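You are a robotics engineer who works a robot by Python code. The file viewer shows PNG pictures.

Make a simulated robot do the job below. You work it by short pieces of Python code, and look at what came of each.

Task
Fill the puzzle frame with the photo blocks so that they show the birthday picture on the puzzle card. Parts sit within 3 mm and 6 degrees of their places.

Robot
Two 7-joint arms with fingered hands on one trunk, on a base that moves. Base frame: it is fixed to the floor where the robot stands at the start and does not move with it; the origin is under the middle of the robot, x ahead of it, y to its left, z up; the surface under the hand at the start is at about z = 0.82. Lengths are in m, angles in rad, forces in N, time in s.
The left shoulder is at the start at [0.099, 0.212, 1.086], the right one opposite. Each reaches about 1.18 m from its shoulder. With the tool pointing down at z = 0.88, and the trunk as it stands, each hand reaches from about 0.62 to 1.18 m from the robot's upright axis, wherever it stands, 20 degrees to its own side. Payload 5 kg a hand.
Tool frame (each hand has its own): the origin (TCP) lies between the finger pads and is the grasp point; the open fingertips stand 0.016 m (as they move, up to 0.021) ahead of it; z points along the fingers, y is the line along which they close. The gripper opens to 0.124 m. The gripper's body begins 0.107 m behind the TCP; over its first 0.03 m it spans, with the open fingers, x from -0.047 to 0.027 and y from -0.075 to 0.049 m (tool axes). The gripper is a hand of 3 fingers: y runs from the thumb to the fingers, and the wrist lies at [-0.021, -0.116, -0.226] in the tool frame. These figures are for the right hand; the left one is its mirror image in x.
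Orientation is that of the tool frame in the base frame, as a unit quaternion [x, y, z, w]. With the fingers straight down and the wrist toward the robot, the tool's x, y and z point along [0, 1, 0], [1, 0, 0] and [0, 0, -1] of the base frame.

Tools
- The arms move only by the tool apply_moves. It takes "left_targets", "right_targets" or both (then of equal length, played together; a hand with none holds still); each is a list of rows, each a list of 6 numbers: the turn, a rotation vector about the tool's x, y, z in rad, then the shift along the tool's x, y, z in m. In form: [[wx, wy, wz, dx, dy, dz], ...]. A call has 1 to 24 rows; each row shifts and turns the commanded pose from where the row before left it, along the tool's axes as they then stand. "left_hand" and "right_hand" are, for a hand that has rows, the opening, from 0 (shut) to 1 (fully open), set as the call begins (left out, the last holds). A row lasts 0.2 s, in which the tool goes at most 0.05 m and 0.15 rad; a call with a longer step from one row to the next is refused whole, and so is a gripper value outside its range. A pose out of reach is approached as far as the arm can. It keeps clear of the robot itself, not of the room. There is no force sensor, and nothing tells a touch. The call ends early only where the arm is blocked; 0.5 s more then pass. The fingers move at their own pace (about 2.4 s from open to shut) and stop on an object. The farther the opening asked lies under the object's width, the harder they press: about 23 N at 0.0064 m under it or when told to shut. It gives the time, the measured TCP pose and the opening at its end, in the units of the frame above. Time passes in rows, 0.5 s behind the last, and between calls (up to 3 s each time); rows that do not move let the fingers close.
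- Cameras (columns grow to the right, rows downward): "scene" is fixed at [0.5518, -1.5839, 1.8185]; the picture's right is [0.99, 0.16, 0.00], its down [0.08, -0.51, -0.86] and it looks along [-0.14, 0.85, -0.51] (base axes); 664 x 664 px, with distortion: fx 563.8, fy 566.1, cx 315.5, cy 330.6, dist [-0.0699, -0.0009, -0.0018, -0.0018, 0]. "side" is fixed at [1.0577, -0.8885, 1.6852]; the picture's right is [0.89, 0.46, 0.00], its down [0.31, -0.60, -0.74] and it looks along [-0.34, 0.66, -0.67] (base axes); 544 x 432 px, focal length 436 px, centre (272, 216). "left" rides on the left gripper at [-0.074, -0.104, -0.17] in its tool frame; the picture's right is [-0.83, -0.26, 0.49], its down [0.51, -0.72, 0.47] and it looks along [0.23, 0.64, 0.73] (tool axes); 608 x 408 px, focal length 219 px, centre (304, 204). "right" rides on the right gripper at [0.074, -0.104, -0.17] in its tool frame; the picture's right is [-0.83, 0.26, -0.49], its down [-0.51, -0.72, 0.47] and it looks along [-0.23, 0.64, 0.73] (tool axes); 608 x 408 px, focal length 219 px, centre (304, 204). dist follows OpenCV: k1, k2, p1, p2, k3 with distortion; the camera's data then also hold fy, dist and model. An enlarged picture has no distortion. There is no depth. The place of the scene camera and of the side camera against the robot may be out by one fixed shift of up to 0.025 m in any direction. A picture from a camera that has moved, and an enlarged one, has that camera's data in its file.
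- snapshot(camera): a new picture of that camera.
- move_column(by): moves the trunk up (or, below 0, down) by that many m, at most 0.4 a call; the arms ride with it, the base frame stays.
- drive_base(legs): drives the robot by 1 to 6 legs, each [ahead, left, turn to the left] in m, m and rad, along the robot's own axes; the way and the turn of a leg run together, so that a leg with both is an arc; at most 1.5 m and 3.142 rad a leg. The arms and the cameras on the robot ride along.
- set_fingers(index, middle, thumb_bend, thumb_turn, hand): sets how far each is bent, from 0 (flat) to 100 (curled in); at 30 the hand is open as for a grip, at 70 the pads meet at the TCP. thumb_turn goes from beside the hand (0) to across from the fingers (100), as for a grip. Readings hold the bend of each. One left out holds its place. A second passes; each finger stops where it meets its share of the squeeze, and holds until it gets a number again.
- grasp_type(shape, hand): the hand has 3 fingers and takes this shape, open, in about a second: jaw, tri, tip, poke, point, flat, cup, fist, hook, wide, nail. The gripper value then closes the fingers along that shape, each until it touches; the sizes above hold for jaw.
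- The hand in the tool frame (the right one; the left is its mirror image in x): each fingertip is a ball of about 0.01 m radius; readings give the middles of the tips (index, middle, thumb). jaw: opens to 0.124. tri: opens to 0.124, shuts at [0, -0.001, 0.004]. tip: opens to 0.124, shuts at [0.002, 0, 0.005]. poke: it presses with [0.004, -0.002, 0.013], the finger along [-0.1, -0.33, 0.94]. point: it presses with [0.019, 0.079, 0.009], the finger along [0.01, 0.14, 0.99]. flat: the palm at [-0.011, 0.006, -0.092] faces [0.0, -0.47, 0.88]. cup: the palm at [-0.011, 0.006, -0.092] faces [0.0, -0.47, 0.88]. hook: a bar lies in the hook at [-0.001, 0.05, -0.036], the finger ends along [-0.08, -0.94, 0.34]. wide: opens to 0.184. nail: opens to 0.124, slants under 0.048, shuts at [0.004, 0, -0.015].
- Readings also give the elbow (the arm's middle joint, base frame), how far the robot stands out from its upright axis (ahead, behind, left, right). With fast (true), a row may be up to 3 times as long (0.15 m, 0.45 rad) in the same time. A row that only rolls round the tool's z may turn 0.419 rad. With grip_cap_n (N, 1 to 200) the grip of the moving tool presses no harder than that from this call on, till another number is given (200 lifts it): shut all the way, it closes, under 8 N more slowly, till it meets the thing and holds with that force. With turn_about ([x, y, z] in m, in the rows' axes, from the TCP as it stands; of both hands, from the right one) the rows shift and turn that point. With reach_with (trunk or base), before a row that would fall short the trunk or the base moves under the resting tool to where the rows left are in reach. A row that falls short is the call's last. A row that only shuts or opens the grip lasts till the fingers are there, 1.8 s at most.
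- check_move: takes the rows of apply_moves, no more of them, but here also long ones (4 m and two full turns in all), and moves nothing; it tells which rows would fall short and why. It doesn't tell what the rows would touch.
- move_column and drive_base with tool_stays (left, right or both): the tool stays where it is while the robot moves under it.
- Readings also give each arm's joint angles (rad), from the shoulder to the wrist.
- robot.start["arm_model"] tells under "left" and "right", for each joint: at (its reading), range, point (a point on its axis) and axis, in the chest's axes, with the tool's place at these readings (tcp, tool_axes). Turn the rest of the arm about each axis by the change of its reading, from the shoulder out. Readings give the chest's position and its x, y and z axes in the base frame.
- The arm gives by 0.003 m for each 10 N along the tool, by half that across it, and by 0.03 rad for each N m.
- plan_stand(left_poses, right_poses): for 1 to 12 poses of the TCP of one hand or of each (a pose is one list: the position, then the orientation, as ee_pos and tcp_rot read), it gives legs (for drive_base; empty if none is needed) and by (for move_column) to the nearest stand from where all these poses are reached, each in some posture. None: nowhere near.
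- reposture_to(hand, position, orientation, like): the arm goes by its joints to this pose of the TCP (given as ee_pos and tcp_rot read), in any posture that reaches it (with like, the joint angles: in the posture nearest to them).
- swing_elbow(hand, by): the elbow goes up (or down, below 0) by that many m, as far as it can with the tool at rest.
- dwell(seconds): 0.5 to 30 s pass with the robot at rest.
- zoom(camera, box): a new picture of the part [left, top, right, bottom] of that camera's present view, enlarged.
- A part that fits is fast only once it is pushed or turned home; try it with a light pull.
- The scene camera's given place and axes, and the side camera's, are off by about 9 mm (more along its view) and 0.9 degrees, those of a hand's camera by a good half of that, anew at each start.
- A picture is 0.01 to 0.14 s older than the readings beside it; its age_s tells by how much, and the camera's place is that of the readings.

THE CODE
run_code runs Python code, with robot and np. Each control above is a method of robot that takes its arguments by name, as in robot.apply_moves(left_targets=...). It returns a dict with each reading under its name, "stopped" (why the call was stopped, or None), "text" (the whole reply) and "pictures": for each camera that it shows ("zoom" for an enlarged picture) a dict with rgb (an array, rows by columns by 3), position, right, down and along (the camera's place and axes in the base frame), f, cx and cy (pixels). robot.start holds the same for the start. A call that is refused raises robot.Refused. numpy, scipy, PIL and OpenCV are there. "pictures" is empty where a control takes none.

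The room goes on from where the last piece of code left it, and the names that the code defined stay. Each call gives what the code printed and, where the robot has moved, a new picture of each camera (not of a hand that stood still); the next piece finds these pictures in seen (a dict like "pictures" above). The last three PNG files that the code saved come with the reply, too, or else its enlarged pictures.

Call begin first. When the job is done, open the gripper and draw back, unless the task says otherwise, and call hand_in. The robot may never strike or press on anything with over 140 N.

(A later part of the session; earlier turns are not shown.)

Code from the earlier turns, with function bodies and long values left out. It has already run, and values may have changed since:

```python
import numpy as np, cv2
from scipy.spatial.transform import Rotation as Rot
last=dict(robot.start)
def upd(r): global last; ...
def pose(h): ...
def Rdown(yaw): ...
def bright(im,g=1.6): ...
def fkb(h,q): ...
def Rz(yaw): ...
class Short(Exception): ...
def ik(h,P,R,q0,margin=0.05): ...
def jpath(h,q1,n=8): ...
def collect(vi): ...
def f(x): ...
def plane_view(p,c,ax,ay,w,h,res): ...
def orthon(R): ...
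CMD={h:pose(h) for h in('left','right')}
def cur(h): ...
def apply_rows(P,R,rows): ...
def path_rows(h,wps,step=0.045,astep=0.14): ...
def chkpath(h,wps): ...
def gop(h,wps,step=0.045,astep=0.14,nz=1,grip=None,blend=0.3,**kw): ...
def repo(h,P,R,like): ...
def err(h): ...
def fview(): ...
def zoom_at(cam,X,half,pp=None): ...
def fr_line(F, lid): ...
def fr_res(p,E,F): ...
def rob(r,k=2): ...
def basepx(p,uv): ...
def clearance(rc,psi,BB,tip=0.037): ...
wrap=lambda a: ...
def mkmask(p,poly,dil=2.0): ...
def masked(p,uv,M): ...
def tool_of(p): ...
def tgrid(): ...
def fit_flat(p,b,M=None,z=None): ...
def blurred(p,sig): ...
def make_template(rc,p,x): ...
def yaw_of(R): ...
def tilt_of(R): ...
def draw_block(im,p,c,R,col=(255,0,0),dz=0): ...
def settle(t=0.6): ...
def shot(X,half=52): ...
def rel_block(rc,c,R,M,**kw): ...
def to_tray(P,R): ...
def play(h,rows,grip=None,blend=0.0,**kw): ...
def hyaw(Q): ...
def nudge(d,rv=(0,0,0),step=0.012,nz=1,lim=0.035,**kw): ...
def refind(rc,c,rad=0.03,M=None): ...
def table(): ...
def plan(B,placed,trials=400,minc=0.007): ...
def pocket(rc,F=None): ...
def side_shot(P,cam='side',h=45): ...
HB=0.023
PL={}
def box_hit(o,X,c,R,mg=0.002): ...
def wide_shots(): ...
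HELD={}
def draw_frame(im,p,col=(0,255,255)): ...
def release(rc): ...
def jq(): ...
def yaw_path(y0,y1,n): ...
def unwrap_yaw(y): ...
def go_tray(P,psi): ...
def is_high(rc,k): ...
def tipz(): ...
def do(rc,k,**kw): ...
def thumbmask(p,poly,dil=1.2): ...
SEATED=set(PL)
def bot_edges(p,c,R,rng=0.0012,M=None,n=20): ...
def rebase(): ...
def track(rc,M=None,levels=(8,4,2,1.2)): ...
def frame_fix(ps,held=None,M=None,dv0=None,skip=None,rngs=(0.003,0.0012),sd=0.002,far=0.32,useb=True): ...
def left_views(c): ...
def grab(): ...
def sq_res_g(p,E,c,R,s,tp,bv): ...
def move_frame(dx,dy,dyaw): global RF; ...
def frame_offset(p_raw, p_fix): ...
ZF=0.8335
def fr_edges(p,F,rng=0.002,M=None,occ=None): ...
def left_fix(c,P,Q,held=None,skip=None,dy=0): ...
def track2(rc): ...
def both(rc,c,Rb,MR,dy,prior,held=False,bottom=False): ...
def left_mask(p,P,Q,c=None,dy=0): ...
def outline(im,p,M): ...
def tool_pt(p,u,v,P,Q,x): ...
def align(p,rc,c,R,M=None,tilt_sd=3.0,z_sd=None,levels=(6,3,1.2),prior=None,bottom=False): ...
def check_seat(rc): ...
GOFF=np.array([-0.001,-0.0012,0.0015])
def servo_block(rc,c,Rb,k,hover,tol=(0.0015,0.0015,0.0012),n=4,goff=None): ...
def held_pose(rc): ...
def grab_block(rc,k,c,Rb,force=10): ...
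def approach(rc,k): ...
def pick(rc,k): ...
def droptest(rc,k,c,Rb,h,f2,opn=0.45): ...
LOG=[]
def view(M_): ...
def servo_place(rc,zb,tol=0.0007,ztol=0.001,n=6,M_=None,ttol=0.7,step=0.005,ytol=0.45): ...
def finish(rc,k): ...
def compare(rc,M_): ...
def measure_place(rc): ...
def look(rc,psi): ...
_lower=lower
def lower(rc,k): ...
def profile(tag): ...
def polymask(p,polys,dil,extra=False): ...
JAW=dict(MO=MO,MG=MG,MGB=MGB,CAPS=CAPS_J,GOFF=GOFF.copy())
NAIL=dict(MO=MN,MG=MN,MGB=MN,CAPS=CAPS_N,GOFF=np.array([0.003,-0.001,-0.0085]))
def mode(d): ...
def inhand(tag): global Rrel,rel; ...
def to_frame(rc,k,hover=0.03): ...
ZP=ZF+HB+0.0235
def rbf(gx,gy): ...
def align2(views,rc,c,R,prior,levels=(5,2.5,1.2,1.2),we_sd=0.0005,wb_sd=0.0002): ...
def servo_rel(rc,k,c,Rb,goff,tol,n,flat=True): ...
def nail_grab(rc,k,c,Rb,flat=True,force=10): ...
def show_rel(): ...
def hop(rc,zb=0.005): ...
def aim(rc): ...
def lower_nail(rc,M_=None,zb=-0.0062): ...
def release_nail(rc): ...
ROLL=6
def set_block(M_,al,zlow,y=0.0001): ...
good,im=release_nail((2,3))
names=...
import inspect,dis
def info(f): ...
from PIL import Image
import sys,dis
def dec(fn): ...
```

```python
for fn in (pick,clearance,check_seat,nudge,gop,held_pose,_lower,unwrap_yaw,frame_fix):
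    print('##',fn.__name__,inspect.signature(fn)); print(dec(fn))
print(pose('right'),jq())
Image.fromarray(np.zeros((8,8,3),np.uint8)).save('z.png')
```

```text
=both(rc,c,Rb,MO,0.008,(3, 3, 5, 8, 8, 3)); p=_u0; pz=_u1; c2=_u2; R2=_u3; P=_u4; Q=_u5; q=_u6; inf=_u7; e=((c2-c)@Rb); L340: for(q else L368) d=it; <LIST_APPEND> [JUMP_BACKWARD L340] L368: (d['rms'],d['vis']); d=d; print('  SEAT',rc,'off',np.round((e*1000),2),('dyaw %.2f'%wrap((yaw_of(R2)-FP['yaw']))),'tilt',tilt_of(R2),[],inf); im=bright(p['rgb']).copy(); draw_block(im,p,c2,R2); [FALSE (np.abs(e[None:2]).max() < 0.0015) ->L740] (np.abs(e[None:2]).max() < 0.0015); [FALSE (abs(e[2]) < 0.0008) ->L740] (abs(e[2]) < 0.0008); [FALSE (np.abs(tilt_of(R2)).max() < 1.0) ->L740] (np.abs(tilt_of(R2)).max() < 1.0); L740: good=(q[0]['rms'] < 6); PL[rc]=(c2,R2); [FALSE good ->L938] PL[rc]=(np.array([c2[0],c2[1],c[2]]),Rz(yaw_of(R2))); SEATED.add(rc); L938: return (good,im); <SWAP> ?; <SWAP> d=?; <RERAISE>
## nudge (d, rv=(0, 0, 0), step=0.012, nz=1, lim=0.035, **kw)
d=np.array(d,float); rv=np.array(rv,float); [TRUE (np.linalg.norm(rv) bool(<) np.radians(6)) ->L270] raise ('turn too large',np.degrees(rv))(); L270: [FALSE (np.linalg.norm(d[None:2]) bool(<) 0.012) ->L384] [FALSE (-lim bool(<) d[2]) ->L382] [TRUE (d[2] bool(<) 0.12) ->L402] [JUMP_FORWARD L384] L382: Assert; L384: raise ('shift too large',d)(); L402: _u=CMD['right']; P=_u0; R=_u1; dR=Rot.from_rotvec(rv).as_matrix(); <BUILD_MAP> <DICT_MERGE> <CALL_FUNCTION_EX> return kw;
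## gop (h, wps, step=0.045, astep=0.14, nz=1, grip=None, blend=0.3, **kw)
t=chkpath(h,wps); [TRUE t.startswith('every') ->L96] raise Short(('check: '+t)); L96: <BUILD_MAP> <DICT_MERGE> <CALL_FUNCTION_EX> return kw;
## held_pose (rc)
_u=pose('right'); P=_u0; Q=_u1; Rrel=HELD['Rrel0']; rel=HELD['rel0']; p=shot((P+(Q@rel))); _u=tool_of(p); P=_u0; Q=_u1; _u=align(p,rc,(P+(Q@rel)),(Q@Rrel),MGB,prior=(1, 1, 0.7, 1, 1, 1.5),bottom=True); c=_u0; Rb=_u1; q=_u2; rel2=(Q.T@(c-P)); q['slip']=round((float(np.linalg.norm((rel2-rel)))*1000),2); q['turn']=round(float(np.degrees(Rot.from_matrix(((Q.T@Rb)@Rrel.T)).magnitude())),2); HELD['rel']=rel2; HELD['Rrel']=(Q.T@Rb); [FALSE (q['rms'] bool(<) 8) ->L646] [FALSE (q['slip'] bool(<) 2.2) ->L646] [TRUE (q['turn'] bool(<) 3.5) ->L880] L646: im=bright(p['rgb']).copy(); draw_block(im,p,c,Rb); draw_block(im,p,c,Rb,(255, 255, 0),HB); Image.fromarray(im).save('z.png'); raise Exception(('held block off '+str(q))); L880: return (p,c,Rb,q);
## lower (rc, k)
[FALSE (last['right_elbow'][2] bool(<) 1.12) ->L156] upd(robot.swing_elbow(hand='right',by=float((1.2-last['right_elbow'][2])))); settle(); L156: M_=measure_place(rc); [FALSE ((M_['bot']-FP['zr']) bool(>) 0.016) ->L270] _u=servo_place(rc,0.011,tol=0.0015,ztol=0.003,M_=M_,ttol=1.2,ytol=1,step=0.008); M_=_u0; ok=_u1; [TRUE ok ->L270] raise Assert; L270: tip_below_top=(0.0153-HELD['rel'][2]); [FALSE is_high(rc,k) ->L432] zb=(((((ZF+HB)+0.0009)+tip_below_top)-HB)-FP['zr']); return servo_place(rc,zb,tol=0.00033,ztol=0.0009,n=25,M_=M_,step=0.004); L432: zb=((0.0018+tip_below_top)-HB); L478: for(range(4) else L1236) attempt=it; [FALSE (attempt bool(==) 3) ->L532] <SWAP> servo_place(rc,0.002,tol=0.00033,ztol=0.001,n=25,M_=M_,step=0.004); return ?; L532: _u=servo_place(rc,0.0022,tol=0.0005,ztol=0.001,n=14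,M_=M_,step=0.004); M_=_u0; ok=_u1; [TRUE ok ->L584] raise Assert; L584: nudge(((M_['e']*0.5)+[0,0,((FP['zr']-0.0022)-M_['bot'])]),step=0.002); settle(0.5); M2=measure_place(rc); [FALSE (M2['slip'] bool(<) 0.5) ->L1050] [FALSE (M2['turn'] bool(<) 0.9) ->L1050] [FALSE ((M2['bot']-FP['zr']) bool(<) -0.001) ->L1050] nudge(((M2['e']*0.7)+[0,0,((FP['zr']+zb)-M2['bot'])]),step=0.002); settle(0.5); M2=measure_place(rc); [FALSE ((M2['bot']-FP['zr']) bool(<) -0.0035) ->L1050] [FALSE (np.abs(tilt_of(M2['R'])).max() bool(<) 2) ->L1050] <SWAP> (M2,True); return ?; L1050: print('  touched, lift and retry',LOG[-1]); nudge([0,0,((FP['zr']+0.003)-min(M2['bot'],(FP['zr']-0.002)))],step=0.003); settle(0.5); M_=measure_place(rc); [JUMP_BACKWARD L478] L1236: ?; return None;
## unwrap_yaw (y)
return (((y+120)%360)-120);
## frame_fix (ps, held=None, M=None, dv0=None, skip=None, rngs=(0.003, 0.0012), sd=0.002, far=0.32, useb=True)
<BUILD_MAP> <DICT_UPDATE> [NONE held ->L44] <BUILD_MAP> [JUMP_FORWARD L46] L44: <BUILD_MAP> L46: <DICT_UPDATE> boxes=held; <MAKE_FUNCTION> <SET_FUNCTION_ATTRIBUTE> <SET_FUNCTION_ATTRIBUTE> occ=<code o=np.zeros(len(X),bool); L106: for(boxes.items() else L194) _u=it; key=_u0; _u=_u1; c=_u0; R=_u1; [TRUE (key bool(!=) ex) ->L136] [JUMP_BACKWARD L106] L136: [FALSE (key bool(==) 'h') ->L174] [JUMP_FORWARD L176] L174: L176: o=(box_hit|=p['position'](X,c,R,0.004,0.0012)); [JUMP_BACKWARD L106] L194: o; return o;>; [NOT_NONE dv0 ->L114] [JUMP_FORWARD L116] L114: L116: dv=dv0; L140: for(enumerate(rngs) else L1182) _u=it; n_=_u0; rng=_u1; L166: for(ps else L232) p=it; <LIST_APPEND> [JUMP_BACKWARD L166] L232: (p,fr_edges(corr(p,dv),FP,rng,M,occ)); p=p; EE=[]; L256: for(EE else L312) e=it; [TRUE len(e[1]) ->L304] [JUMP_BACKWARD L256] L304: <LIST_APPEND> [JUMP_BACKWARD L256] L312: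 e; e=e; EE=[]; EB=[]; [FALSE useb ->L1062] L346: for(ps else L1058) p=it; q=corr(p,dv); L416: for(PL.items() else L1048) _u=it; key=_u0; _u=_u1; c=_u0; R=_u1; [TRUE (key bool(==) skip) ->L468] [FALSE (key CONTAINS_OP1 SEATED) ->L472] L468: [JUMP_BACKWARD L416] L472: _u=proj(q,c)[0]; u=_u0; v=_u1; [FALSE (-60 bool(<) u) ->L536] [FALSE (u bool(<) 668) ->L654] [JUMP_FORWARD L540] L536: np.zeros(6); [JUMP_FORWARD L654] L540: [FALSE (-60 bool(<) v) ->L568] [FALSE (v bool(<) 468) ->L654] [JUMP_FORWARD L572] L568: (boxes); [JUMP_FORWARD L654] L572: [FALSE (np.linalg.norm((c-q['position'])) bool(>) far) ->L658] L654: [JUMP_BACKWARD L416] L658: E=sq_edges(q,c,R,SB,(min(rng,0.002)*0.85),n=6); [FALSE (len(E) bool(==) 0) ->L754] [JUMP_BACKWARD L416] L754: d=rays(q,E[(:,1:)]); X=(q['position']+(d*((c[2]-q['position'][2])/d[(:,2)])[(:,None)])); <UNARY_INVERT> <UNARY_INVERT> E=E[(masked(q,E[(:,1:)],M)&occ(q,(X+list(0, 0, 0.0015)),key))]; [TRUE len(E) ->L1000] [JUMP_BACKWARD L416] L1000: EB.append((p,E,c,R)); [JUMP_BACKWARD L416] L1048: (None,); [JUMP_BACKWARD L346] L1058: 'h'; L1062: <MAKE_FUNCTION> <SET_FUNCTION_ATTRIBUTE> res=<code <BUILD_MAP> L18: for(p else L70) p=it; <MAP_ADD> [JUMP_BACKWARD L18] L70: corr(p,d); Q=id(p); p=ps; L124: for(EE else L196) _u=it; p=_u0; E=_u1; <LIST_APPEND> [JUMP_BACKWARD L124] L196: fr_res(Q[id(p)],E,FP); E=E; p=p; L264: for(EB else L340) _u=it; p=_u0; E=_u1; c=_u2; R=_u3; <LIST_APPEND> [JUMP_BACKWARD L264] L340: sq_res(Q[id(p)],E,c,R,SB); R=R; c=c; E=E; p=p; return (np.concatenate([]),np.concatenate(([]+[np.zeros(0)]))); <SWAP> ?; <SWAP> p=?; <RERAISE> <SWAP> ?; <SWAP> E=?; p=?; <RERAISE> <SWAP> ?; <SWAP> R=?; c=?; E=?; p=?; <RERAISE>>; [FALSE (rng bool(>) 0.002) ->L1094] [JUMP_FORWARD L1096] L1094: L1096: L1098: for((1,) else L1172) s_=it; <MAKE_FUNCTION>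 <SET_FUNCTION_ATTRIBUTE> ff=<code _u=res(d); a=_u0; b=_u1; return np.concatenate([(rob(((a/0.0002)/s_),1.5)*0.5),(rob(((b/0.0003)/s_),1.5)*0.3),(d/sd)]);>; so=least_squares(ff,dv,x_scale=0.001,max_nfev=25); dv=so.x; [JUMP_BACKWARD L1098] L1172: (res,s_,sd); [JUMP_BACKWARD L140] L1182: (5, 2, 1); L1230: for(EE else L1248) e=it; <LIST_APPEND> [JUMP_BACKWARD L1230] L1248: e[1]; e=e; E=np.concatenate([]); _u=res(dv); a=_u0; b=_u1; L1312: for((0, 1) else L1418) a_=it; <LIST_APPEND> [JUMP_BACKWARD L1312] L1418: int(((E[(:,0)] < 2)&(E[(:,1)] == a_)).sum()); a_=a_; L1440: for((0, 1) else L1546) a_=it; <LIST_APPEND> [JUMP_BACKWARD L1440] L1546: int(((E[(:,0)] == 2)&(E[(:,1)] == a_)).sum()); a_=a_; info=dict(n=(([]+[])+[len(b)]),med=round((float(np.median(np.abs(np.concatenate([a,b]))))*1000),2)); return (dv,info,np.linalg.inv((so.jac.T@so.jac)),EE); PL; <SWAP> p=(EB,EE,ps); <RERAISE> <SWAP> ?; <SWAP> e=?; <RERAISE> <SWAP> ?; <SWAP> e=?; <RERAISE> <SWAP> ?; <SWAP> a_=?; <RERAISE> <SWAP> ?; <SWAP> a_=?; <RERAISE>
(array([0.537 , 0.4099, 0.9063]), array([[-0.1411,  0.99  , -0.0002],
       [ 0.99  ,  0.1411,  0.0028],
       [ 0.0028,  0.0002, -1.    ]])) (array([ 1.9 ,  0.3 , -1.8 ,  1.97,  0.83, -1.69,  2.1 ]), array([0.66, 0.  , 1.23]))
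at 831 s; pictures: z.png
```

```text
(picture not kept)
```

```python
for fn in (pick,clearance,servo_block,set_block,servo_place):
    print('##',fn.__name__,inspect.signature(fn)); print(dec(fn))
Image.fromarray(np.zeros((8,8,3),np.uint8)).save('z.png')
```

```text
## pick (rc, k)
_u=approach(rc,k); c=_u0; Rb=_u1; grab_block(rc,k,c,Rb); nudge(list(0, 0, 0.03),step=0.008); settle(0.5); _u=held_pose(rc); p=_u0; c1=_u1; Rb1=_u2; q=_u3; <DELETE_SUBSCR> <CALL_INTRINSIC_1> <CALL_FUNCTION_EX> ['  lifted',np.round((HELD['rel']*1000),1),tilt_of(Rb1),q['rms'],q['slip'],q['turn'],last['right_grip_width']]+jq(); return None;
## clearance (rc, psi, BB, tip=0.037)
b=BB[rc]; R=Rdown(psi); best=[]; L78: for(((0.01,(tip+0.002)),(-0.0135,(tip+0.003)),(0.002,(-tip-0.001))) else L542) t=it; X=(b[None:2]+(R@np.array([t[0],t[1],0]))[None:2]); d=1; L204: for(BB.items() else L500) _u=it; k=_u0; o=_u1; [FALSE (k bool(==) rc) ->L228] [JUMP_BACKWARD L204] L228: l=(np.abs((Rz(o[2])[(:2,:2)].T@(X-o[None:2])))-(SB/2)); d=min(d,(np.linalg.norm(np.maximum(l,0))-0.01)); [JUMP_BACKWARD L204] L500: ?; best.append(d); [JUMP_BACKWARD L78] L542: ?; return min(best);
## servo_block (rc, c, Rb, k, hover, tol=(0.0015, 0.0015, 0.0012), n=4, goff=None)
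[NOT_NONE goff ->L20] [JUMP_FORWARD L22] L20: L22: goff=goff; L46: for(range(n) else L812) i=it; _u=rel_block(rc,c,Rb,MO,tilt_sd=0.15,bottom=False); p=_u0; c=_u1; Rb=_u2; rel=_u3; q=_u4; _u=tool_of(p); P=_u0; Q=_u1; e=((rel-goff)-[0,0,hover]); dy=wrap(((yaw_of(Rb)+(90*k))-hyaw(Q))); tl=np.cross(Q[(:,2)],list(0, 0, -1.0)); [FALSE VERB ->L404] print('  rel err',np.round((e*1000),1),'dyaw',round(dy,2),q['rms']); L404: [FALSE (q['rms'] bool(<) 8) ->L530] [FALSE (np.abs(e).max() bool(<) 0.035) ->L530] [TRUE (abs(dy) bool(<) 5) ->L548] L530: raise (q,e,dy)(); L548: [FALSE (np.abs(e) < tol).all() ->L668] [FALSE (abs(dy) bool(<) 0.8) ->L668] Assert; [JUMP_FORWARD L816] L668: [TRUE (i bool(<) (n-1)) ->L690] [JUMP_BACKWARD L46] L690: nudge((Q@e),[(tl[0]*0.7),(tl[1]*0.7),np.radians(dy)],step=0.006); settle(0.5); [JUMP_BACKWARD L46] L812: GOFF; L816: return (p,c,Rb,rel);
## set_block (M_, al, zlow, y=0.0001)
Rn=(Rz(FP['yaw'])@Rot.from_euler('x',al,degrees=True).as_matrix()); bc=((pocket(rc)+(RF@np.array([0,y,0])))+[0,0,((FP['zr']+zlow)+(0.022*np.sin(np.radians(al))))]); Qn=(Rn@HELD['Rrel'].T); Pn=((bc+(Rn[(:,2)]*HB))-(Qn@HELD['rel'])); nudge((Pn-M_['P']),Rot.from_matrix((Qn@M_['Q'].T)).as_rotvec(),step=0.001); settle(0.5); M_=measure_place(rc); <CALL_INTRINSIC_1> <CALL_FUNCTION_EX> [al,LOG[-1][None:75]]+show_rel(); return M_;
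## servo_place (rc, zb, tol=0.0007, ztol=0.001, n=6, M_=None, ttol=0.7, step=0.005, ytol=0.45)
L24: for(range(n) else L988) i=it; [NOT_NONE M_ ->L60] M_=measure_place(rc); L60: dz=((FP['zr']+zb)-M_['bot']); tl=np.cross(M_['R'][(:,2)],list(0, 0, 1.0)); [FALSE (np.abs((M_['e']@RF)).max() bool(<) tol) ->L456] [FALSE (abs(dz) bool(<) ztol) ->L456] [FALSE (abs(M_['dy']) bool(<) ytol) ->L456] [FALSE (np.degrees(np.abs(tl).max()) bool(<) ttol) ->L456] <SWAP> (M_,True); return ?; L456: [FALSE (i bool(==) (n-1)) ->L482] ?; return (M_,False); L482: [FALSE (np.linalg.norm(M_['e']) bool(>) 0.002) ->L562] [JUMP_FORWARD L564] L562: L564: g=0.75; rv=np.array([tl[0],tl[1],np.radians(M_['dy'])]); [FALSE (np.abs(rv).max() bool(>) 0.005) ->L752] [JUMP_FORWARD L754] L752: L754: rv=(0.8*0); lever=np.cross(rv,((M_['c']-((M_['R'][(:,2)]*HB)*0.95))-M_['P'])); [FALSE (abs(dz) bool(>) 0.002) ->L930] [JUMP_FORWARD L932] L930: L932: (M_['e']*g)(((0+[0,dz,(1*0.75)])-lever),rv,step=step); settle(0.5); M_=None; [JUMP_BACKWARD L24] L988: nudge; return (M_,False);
at 831 s; pictures: z.png
```

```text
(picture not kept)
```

```python
def to_shape(name):
    P,Q=CMD['right']
    if P[2]<0.935: gop('right',[([P[0],P[1],0.94],Q)])
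    upd(robot.grasp_type(shape=name,hand='right'))
    mode(JAW if name=='jaw' else NAIL)
    play('right',[[0]*6]*2,grip=0.45 if name=='jaw' else 0.37)
    settle(0.5)
to_shape('jaw')
print(last['right_grip_width'],GOFF,is_high((2,1),1))
IMS=[];VERB=False
do((2,1),1)
```

```text
0.0556 [-0.001  -0.0012  0.0015] False
PICK (2, 1) k 1 psi -20 clear 20
  look ncc 0.92 [   0.8508   -0.4975 -109.6885    0.8518] [24, 23, 24, 24] 0.011 moved [ 1.2 -1.1] -0.1
  lifted [-0.9 -2.4  1.7] [-0.33 -0.58] 1.4 0.65 0.92 0.0378 [ 2.02  1.86 -1.97  1.69  0.93 -0.78  1.03] [ 0.33 -0.59  1.26]
  at frame [ 2.06  0.26 -2.01  1.67  1.35 -0.52  0.39] [0.65 0.02 1.31]
  low 8 looks; last: go [ 0.2  -0.03] dyaw -0.2 tilt [-1.6  0.2] bot -7.8 slip 0.25 0.98 rms [1.9, 0.3] vis 0.07 ep 0.01 dd -0.36 fix 0.08 0.11 [-0.6 -0.1 -1.4  0. ]
  SEAT (2, 1) off [-0.19  0.18  0.06] dyaw 0.15 tilt [ 0.03 -0.05] [(1.4, 0.93), (1.7, 0.89)] (0.08, 0.1, array([ 0.4,  0.6, -1.3,  0. ]))
at 878 s; pictures: scene, right, side, z.png
```

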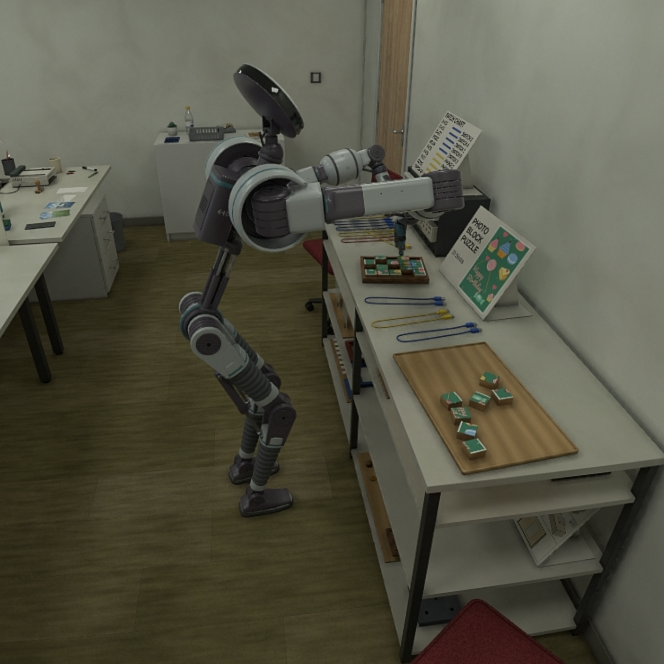

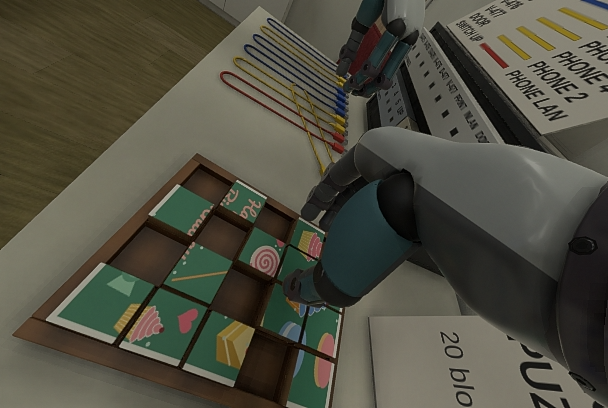

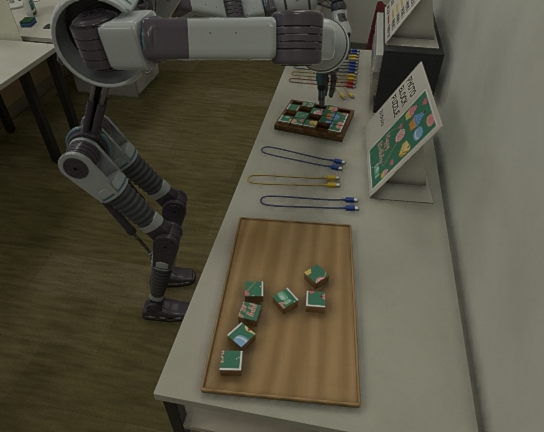

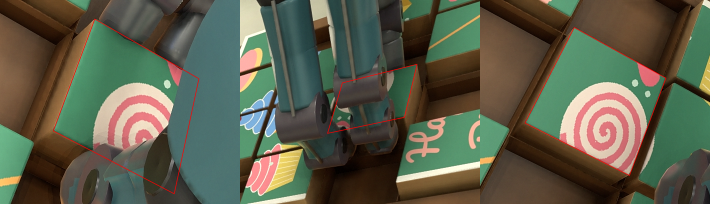

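```python
ZS=ZF+HB
def set_on(rc,k,spot):
    to_frame(spot,k)
    M_=measure_place(rc)
    print('  over plateau: bot %.1f'%((M_['bot']-ZS)*1000),'off',np.round((M_['c']-pocket(spot))[:2]*1000,1),'dy',round(M_['dy'],1),tilt_of(M_['R']))
    d=(pocket(spot)-M_['c']); d[2]=ZS+0.004-M_['bot']
    nudge(d,step=0.006); settle(0.5)
    M_=measure_place(rc)
    tl=np.cross(M_['R'][:,2],[0,0,1.0])
    nudge([0,0,ZS+0.0006-M_['bot']],[tl[0],tl[1],np.radians(M_['dy'])],step=0.003); settle(0.5)
    M_=measure_place(rc)
    print('  down: bot %.1f'%((M_['bot']-ZS)*1000),'off',np.round((M_['c']-pocket(spot))[:2]*1000,1),'dy',round(M_['dy'],1),tilt_of(M_['R']))
    assert M_['bot']-ZS<0.002
    play('right',[[0]*6]*3,grip=0.45); settle(0.5)
    nudge([0,0,0.03],step=0.01)
    HELD.clear()
    return np.array([M_['c'][0],M_['c'][1],ZP]),Rz(yaw_of(M_['R']))
rc=(3,1)
pick(rc,0)
c,Rb=set_on(rc,0,(3,2))
to_shape('nail')
print(last['right_fingertips'],last['right_grip_width'],pose('right')[0],ROLL,GOFF)
Image.fromarray(bright(shot(c)['rgb'])).save('z.png')
```

```text
PICK (3, 1) k 0 psi 13 clear 23
  look ncc 0.88 [ 0.7446 -0.3904 13.2289  0.8509] [24, 21, 24, 24] 0.024 moved [-0.8 -0.6] -0.0
  lifted [-0.9 -0.9  1.5] [ 0.49 -1.16] 1.1 0.27 0.58 0.0385 [ 2.16  2.06 -2.06  1.98  1.11 -0.7   0.39] [ 0.25 -0.6   1.23]
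  over plateau: bot 18.3 off [1.7 2.7] dy 0.4 [-0.66  1.62]
  down: bot 1.4 off [-0.6 -0.7] dy 0.9 [0.28 0.57]
[[0.003, 0.0334, -0.0151], [-0.0131, -0.0037, -0.0571], [0.0029, -0.0343, -0.0164]] 0.0463 [0.4774 0.4701 0.9397] 6 [ 0.0029 -0.0013 -0.0087]
at 920 s; pictures: scene, right, side, z.png
```

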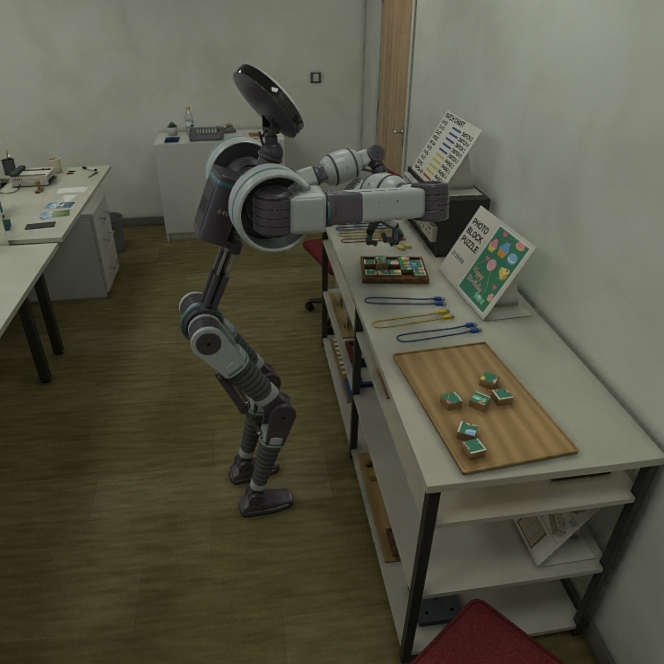

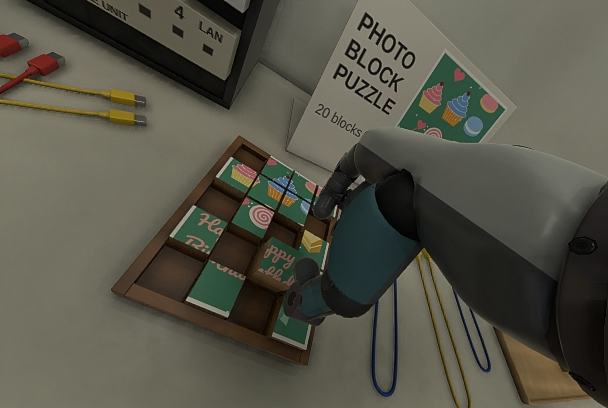

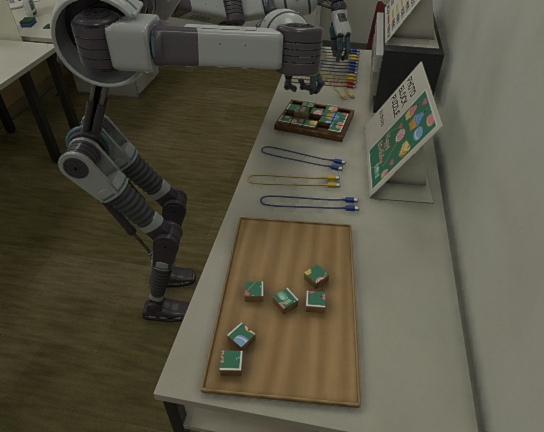

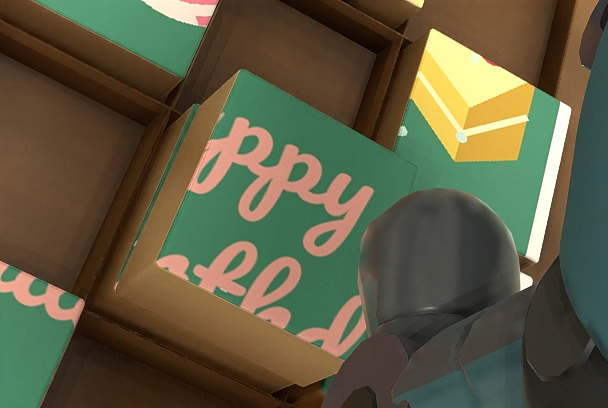

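```python
def nail_pick(rc,c,Rb):
    Qg=Rb@Rdown(0)@Rot.from_euler('y',ROLL,degrees=True).as_matrix()
    P,Q=CMD['right']
    Ph=c-Qg@(GOFF+[0,0,0.02])
    gop('right',[([Ph[0],Ph[1],max(P[2],0.93)],Qg),(Ph,Qg)],step=0.02,astep=0.1); settle()
    p,c,Rb,rel,ok=servo_rel(rc,0,c,Rb,GOFF+[0,0,0.007],(0.001,0.001,0.002),6)
    print('  hover',ok,np.round((rel-GOFF)*1000,1))
    nail_grab(rc,0,c,Rb)
nail_pick(rc,c,Rb)
hop(rc)
M_=measure_place(rc)
print(LOG[-1])
Image.fromarray(view(M_)).save('z.png')
```

```text
hover True [-0.1 -0.8  6.4]
  nails [ 3.48 -1.02 -7.59] 2.9 0.0355
  up [ 3.52 -1.15 -7.33] [-0.3 -7.5 -0. ]
go [-1.47  0.5 ] dyaw -0.1 tilt [-0.2  0.6] bot 16.4 slip 0.40 0.64 rms [3.2, 3.4] vis 0.84 ep 0.10 dd -0.44 fix 0.07 0.11 [ 0.3  1.  -0.4  0. ]
at 932 s; pictures: scene, right, side, z.png
```

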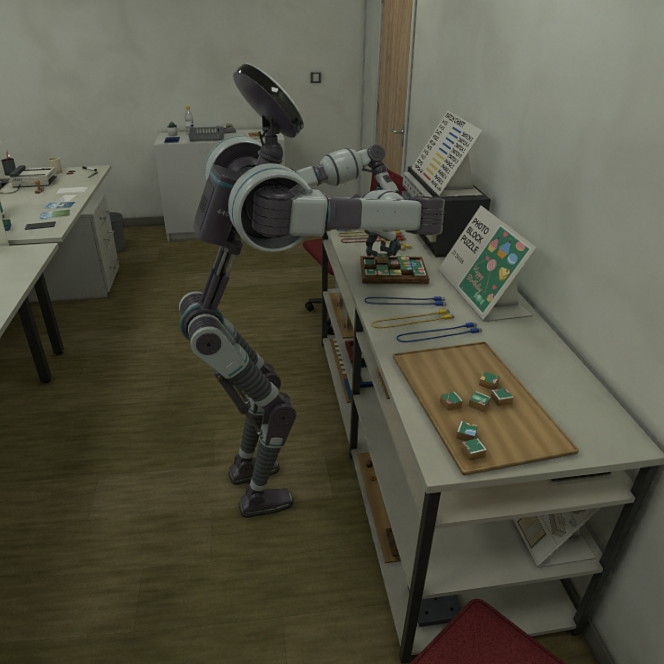

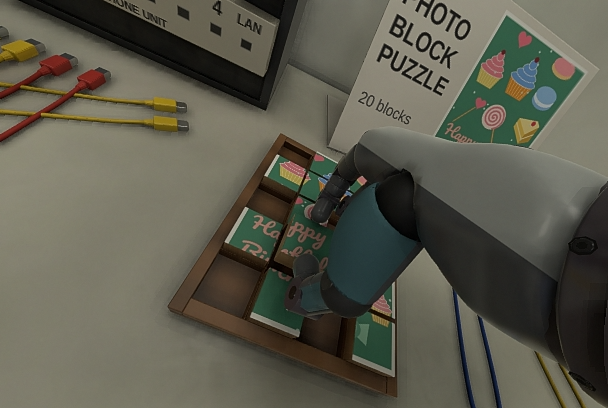

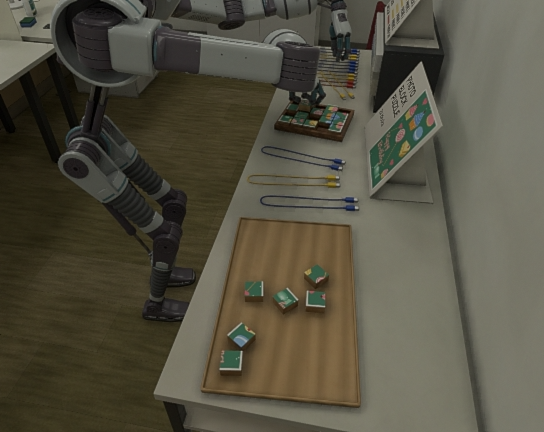

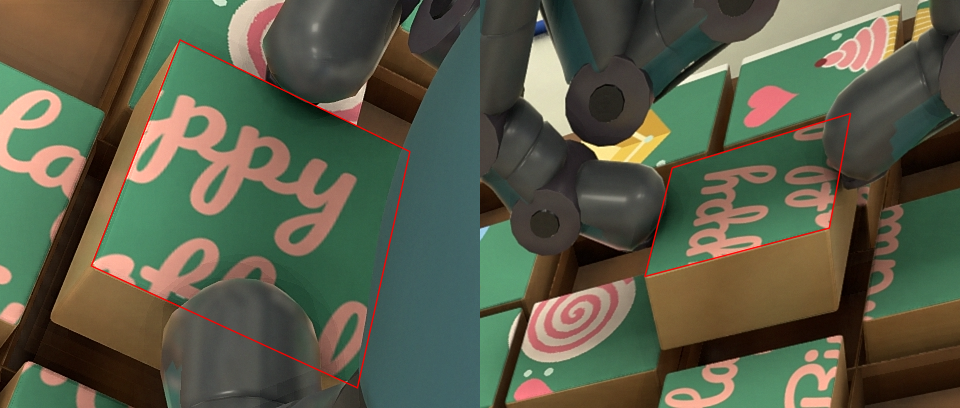

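```python
n0=len(LOG)
M_,ok=lower_nail(rc,M_)
print(ok,len(LOG)-n0); 
for l in LOG[-4:]: print(l)
v=view(M_)
if ok:
    good,im=release_nail(rc)
    v=np.hstack([v,im[:,60:520]])
Image.fromarray(v).save('z.png')
```

```text
True 7
go [0.22 0.12] dyaw 0.7 tilt [1.8 1.2] bot 1.5 slip 0.74 1.92 rms [3.6, 3.6] vis 0.85 ep 0.13 dd -0.55 fix 0.07 0.1 [ 0.2  2.9 -1.3  0.1]
go [ 0.25 -0.08] dyaw 0.2 tilt [0.4 0.2] bot 2.5 slip 0.07 0.23 rms [3.5, 3.6] vis 0.85 ep 0.12 dd -0.58 fix 0.07 0.11 [-0.4  0.8 -0.3  0.1]
go [-0.86  0.16] dyaw 0.1 tilt [ 0.6 -0. ] bot -1.6 slip 0.08 0.19 rms [3.7, 3.6] vis 0.85 ep 0.14 dd -0.49 fix 0.07 0.1 [-0.4  1.6 -0.2  0. ]
go [0.61 0.28] dyaw 0.5 tilt [-0.8  2.9] bot -6.8 slip 1.78 3.18 rms [4.4, 3.9] vis 0.85 ep 0.10 dd -0.50 fix 0.07 0.11 [ 0.3  0.2 -1.7  0.1]
  SEAT (3, 1) off [-0.5   0.48  0.13] dyaw 0.08 tilt [ 0.08 -0.11] [(1.3, 0.93), (1.8, 0.91)] (0.08, 0.1, array([-0.2,  2.5, -0.8,  0.1]))
at 947 s; pictures: scene, right, side, z.png
```

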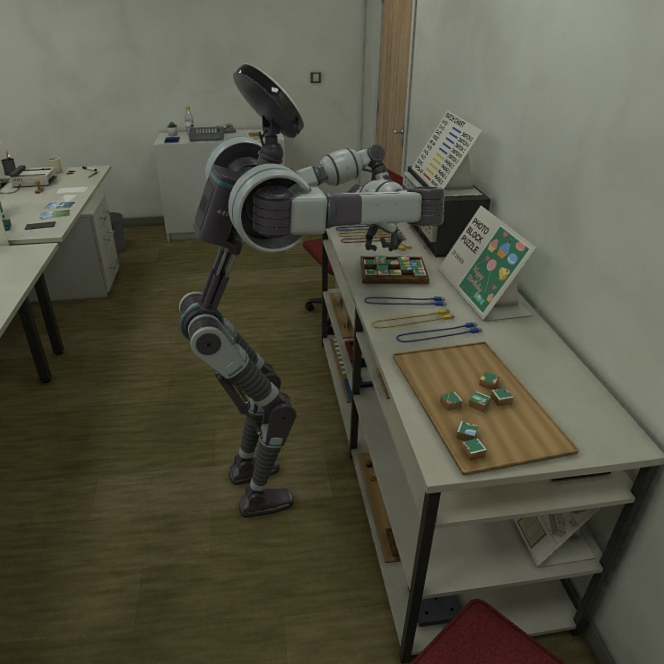

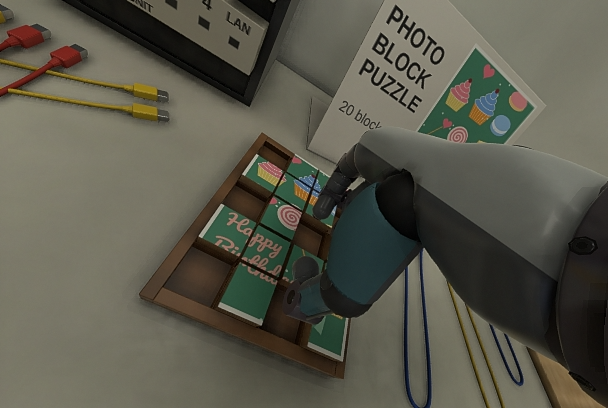

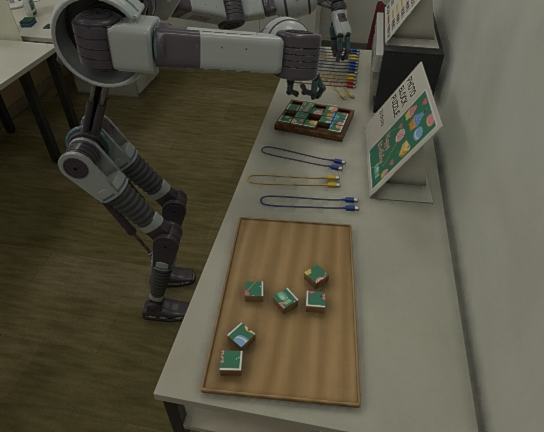

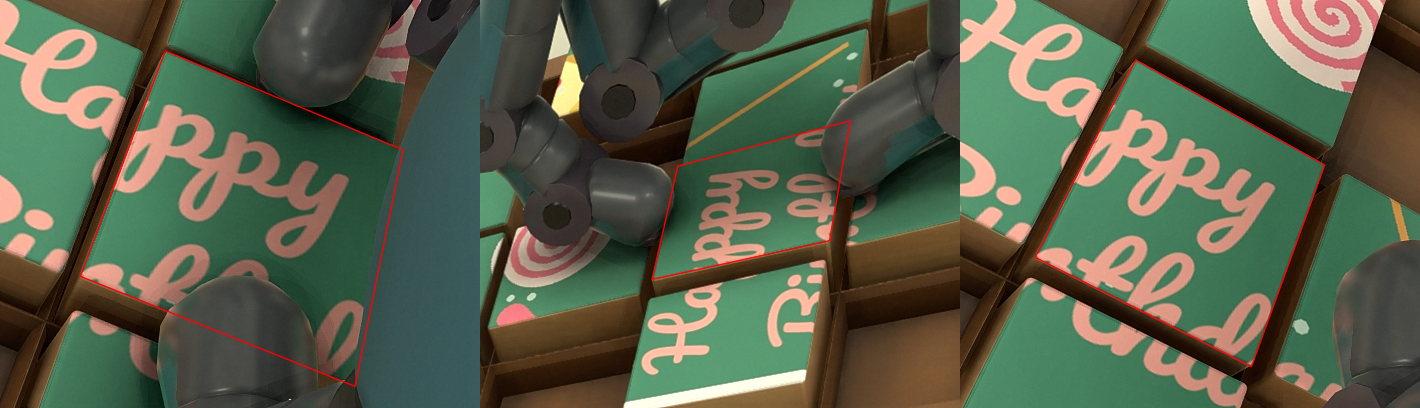

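```python
table()
to_shape('jaw')
rc=(4,2)
pick(rc,1)
c,Rb=set_on(rc,1,(3,2))
to_shape('nail')
nail_pick(rc,c,Rb)
hop(rc)
M_=measure_place(rc)
print(LOG[-1])
Image.fromarray(view(M_)).save('z.png')
```

```text
(0, 0) [   0.8662   -0.2897 -158.1892] [(-158, -5), (-68, -2), (21, -2), (111, 2)]
(1, 3) [   0.7593   -0.4512 -104.8295] [(-104, -6), (-14, 6), (75, 2), (165, 15)]
(2, 0) [  0.7228  -0.33   -61.388 ] [(-61, 27), (28, -1), (118, 38), (-151, 10)]
(2, 2) [   0.8382   -0.2181 -114.7219] [(-114, 11), (-24, 7), (65, 21), (155, 16)]
(4, 0) [   0.772    -0.5132 -153.7147] [(-153, 28), (-63, -5), (26, 19), (116, -10)]
(4, 2) [   0.8007   -0.3197 -117.6377] [(-117, 10), (-27, 8), (62, 1), (152, 12)]
PICK (4, 2) k 1 psi -28 clear 8
  look ncc 0.92 [   0.8014   -0.3193 -117.7742    0.8523] [22, 22, 24, 24] 0.041 moved [0.6 0.4] -0.1
  lifted [-1.1 -2.6  0.9] [-0.34 -0.96] 1.2 0.45 0.68 0.0378 [ 2.01  1.74 -1.98  2.03  0.69 -1.15  1.58] [ 0.39 -0.57  1.26]
  over plateau: bot 17.0 off [-2.5 -2.2] dy 0.2 [-1.49 -0.12]
  down: bot 2.0 off [ 1.8 -1.1] dy 0.2 [0.32 0.03]
  hover True [-0.4 -0.5  8.5]
  nails [ 3.26 -1.25 -8.45] 3.2 0.0352
  up [ 3.26 -1.24 -8.25] [ 0.7 -7.4 -0.8]
go [-0.69  1.39] dyaw -0.0 tilt [-0.3  0.6] bot 15.2 slip 0.83 0.77 rms [3.5, 3.9] vis 0.79 ep 0.05 dd 0.81 fix 0.07 0.11 [ 0.6  0.5 -0.4  0.1]
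at 1005 s; pictures: scene, right, side, z.png
```

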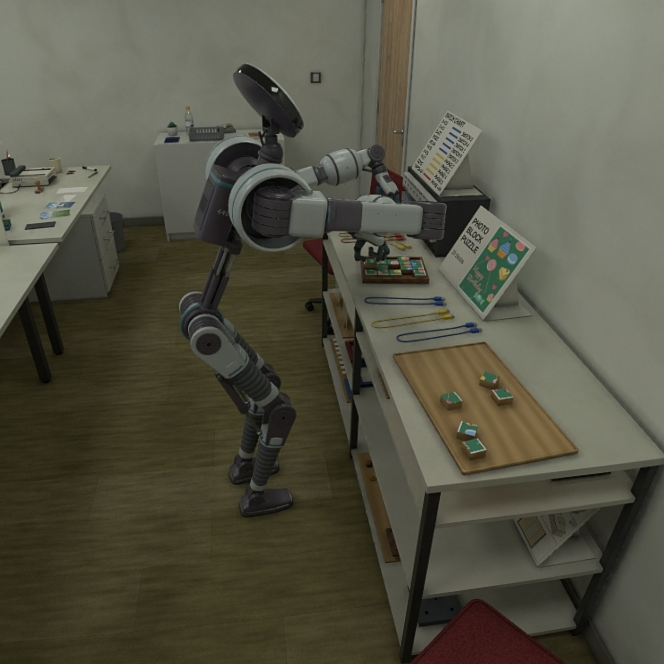

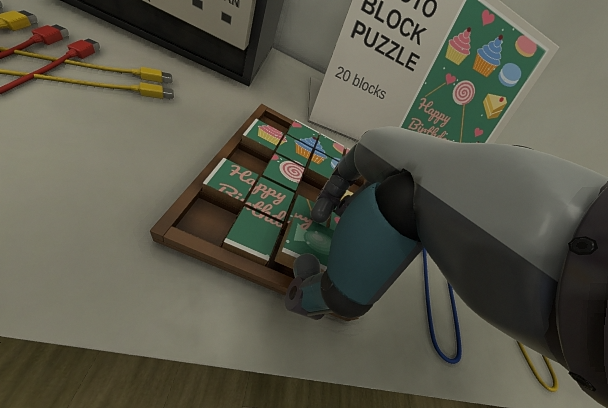

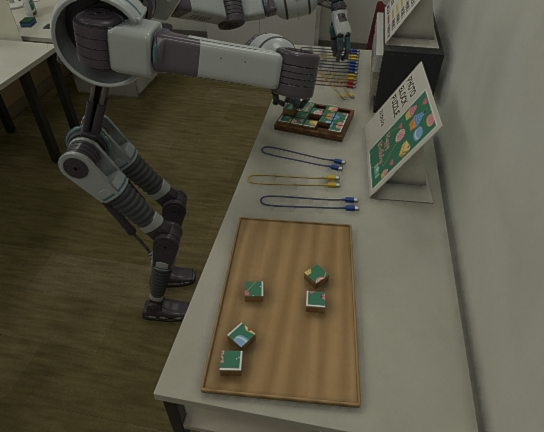

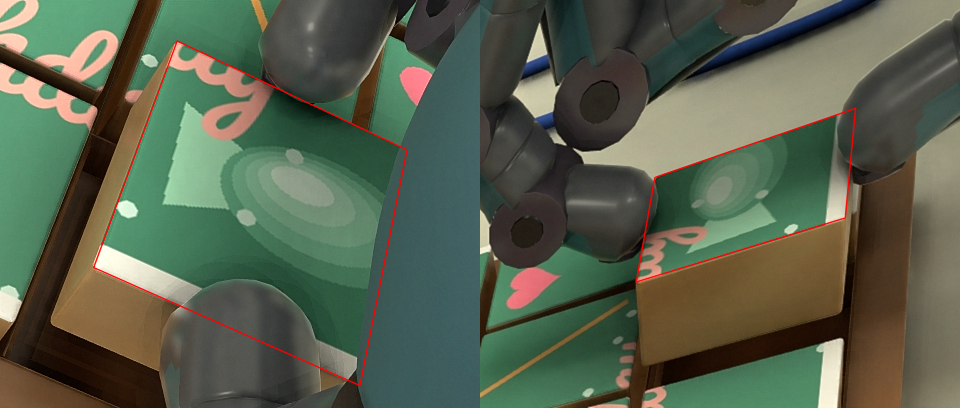

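```python
def nail_put(rc,M_=None):
    n0=len(LOG)
    M_,ok=lower_nail(rc,M_)
    print(ok,len(LOG)-n0)
    for l in LOG[-3:]: print(l)
    v=view(M_); good=False
    if ok:
        good,im=release_nail(rc)
        v=np.hstack([v,im[:,60:520]])
    Image.fromarray(v).save('z.png')
    return good
print(nail_put(rc,M_))
table()
```

```text
True 5
go [-0.06 -0.28] dyaw -0.2 tilt [-0.2  0.1] bot 2.4 slip 0.04 0.02 rms [3.5, 3.8] vis 0.8 ep 0.07 dd 0.72 fix 0.06 0.11 [ 0.9  0.5 -1.8 -0.1]
go [0.48 1.07] dyaw -0.2 tilt [-0.2  0.6] bot -2.6 slip 0.16 0.60 rms [3.5, 3.8] vis 0.8 ep 0.11 dd 0.56 fix 0.07 0.1 [-1.   1.6 -1.2 -0. ]
go [0.49 0.11] dyaw -0.2 tilt [-0.3  0.9] bot -5.8 slip 0.01 0.20 rms [3.5, 3.7] vis 0.8 ep 0.07 dd 0.60 fix 0.06 0.09 [ 0.4  1.5 -1.4 -0. ]
  SEAT (4, 2) off [-0.36  0.32  0.02] dyaw 0.05 tilt [0.1  0.05] [(1.0, 0.93), (1.3, 0.91)] (0.08, 0.11, array([ 0. ,  1. , -0.2,  0. ]))
True
(0, 0) [   0.8662   -0.2897 -158.1892] [(-158, 41), (-68, -2), (21, 43), (111, 2)]
(1, 3) [   0.7593   -0.4512 -104.8295] [(-104, -6), (-14, 6), (75, 2), (165, 15)]
(2, 0) [  0.7228  -0.33   -61.388 ] [(-61, 45), (28, 75), (118, 50), (-151, 74)]
(2, 2) [   0.8382   -0.2181 -114.7219] [(-114, 11), (-24, 7), (65, 21), (155, 16)]
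(4, 0) [   0.772    -0.5132 -153.7147] [(-153, 28), (-63, -5), (26, 19), (116, -10)]
at 1016 s; pictures: scene, right, side, z.png
```

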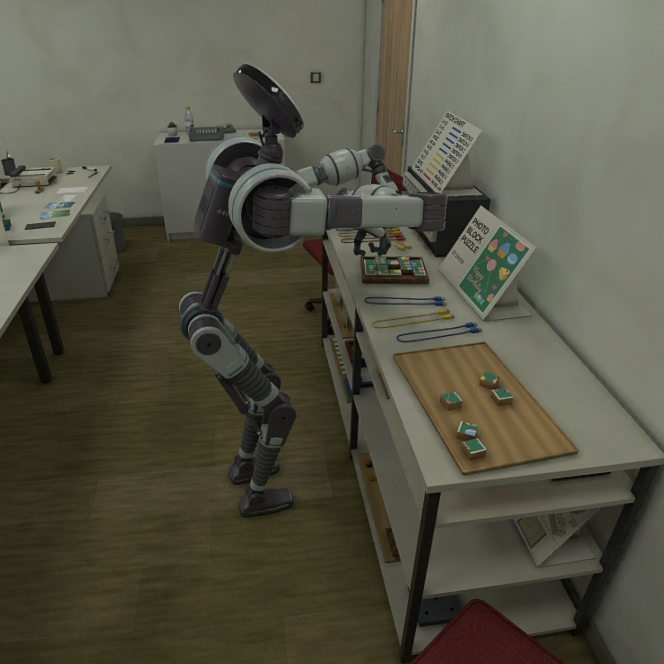

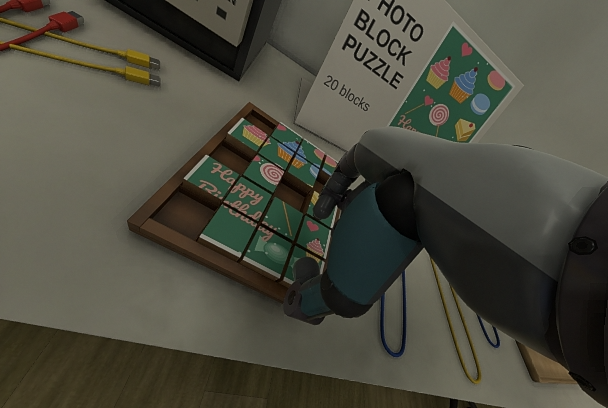

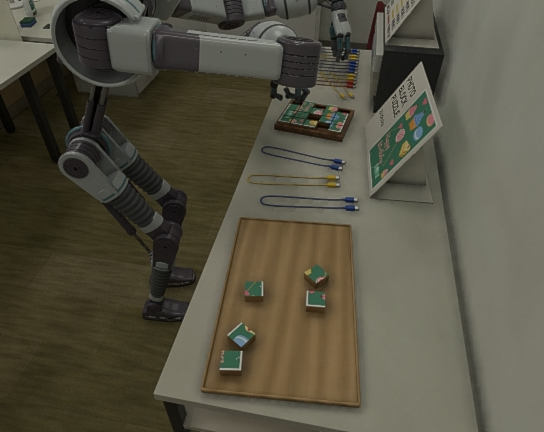

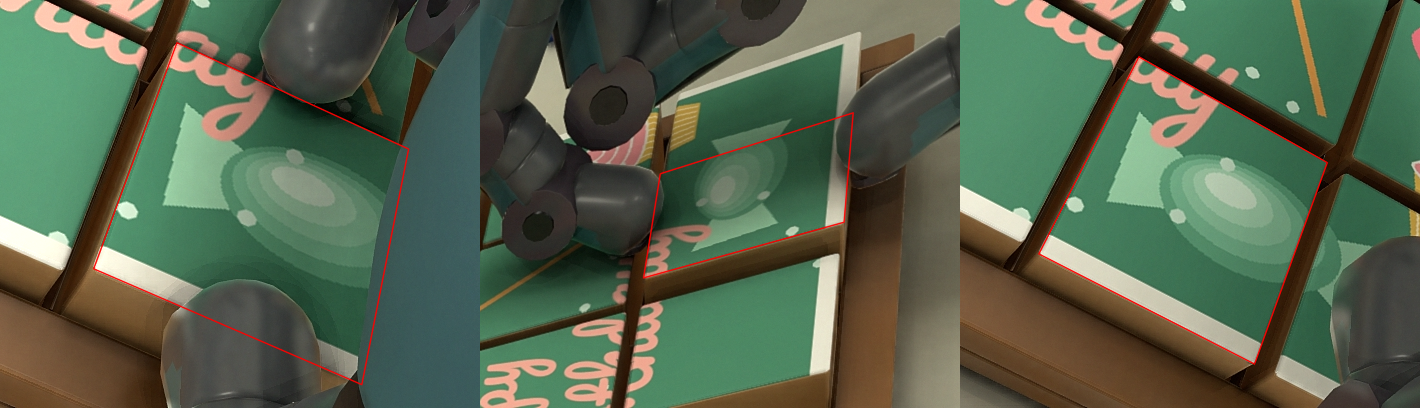

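```python
def stage(rc,k,spot):
    to_shape('jaw')
    pick(rc,k)
    c,Rb=set_on(rc,k,spot)
    to_shape('nail')
    nail_pick(rc,c,Rb)
    hop(rc)
    M_=measure_place(rc)
    print(LOG[-1])
    Image.fromarray(view(M_)).save('z.png')
    return M_
rc=(2,2)
M_=stage(rc,1,(3,2))
```

```text
PICK (2, 2) k 1 psi -25 clear 7
  look ncc 0.92 [   0.8375   -0.2172 -114.8131    0.8521] [20, 23, 23, 15] 0.019 moved [-0.7  0.9] -0.1
  lifted [-1.8 -2.9  0.6] [-0.36 -0.1 ] 1.2 0.7 0.81 0.0362 [ 1.94  1.54 -1.91  2.    0.72 -1.22  1.68] [ 0.47 -0.52  1.26]
Traceback (most recent call last):
  File "code96", line 13, in <module>
    M_=stage(rc,1,(3,2))
  File "code96", line 4, in stage
    c,Rb=set_on(rc,k,spot)
         ~~~~~~^^^^^^^^^^^
  File "code91", line 4, in set_on
    M_=measure_place(rc)
  File "code68", line 21, in measure_place
    Image.fromarray(view(M_)).save('z.png');raise Exception('doubtful measure '+LOG[-1])
                                            ^^^^^^^^^^^^^^^^^^^^^^^^^^^^^^^^^^^^^^^^^^^^
Exception: doubtful measure go [46.74  1.32] dyaw 0.2 tilt [0.3 0.7] bot 30.0 slip 0.26 0.78 rms [1.5, 0.0] vis 0.0 ep 0.52 dd -0.03 fix 0.3 0.09 [-1.9  1.8 -1.3  0.1]
at 1045 s; pictures: scene, right, side, z.png
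```

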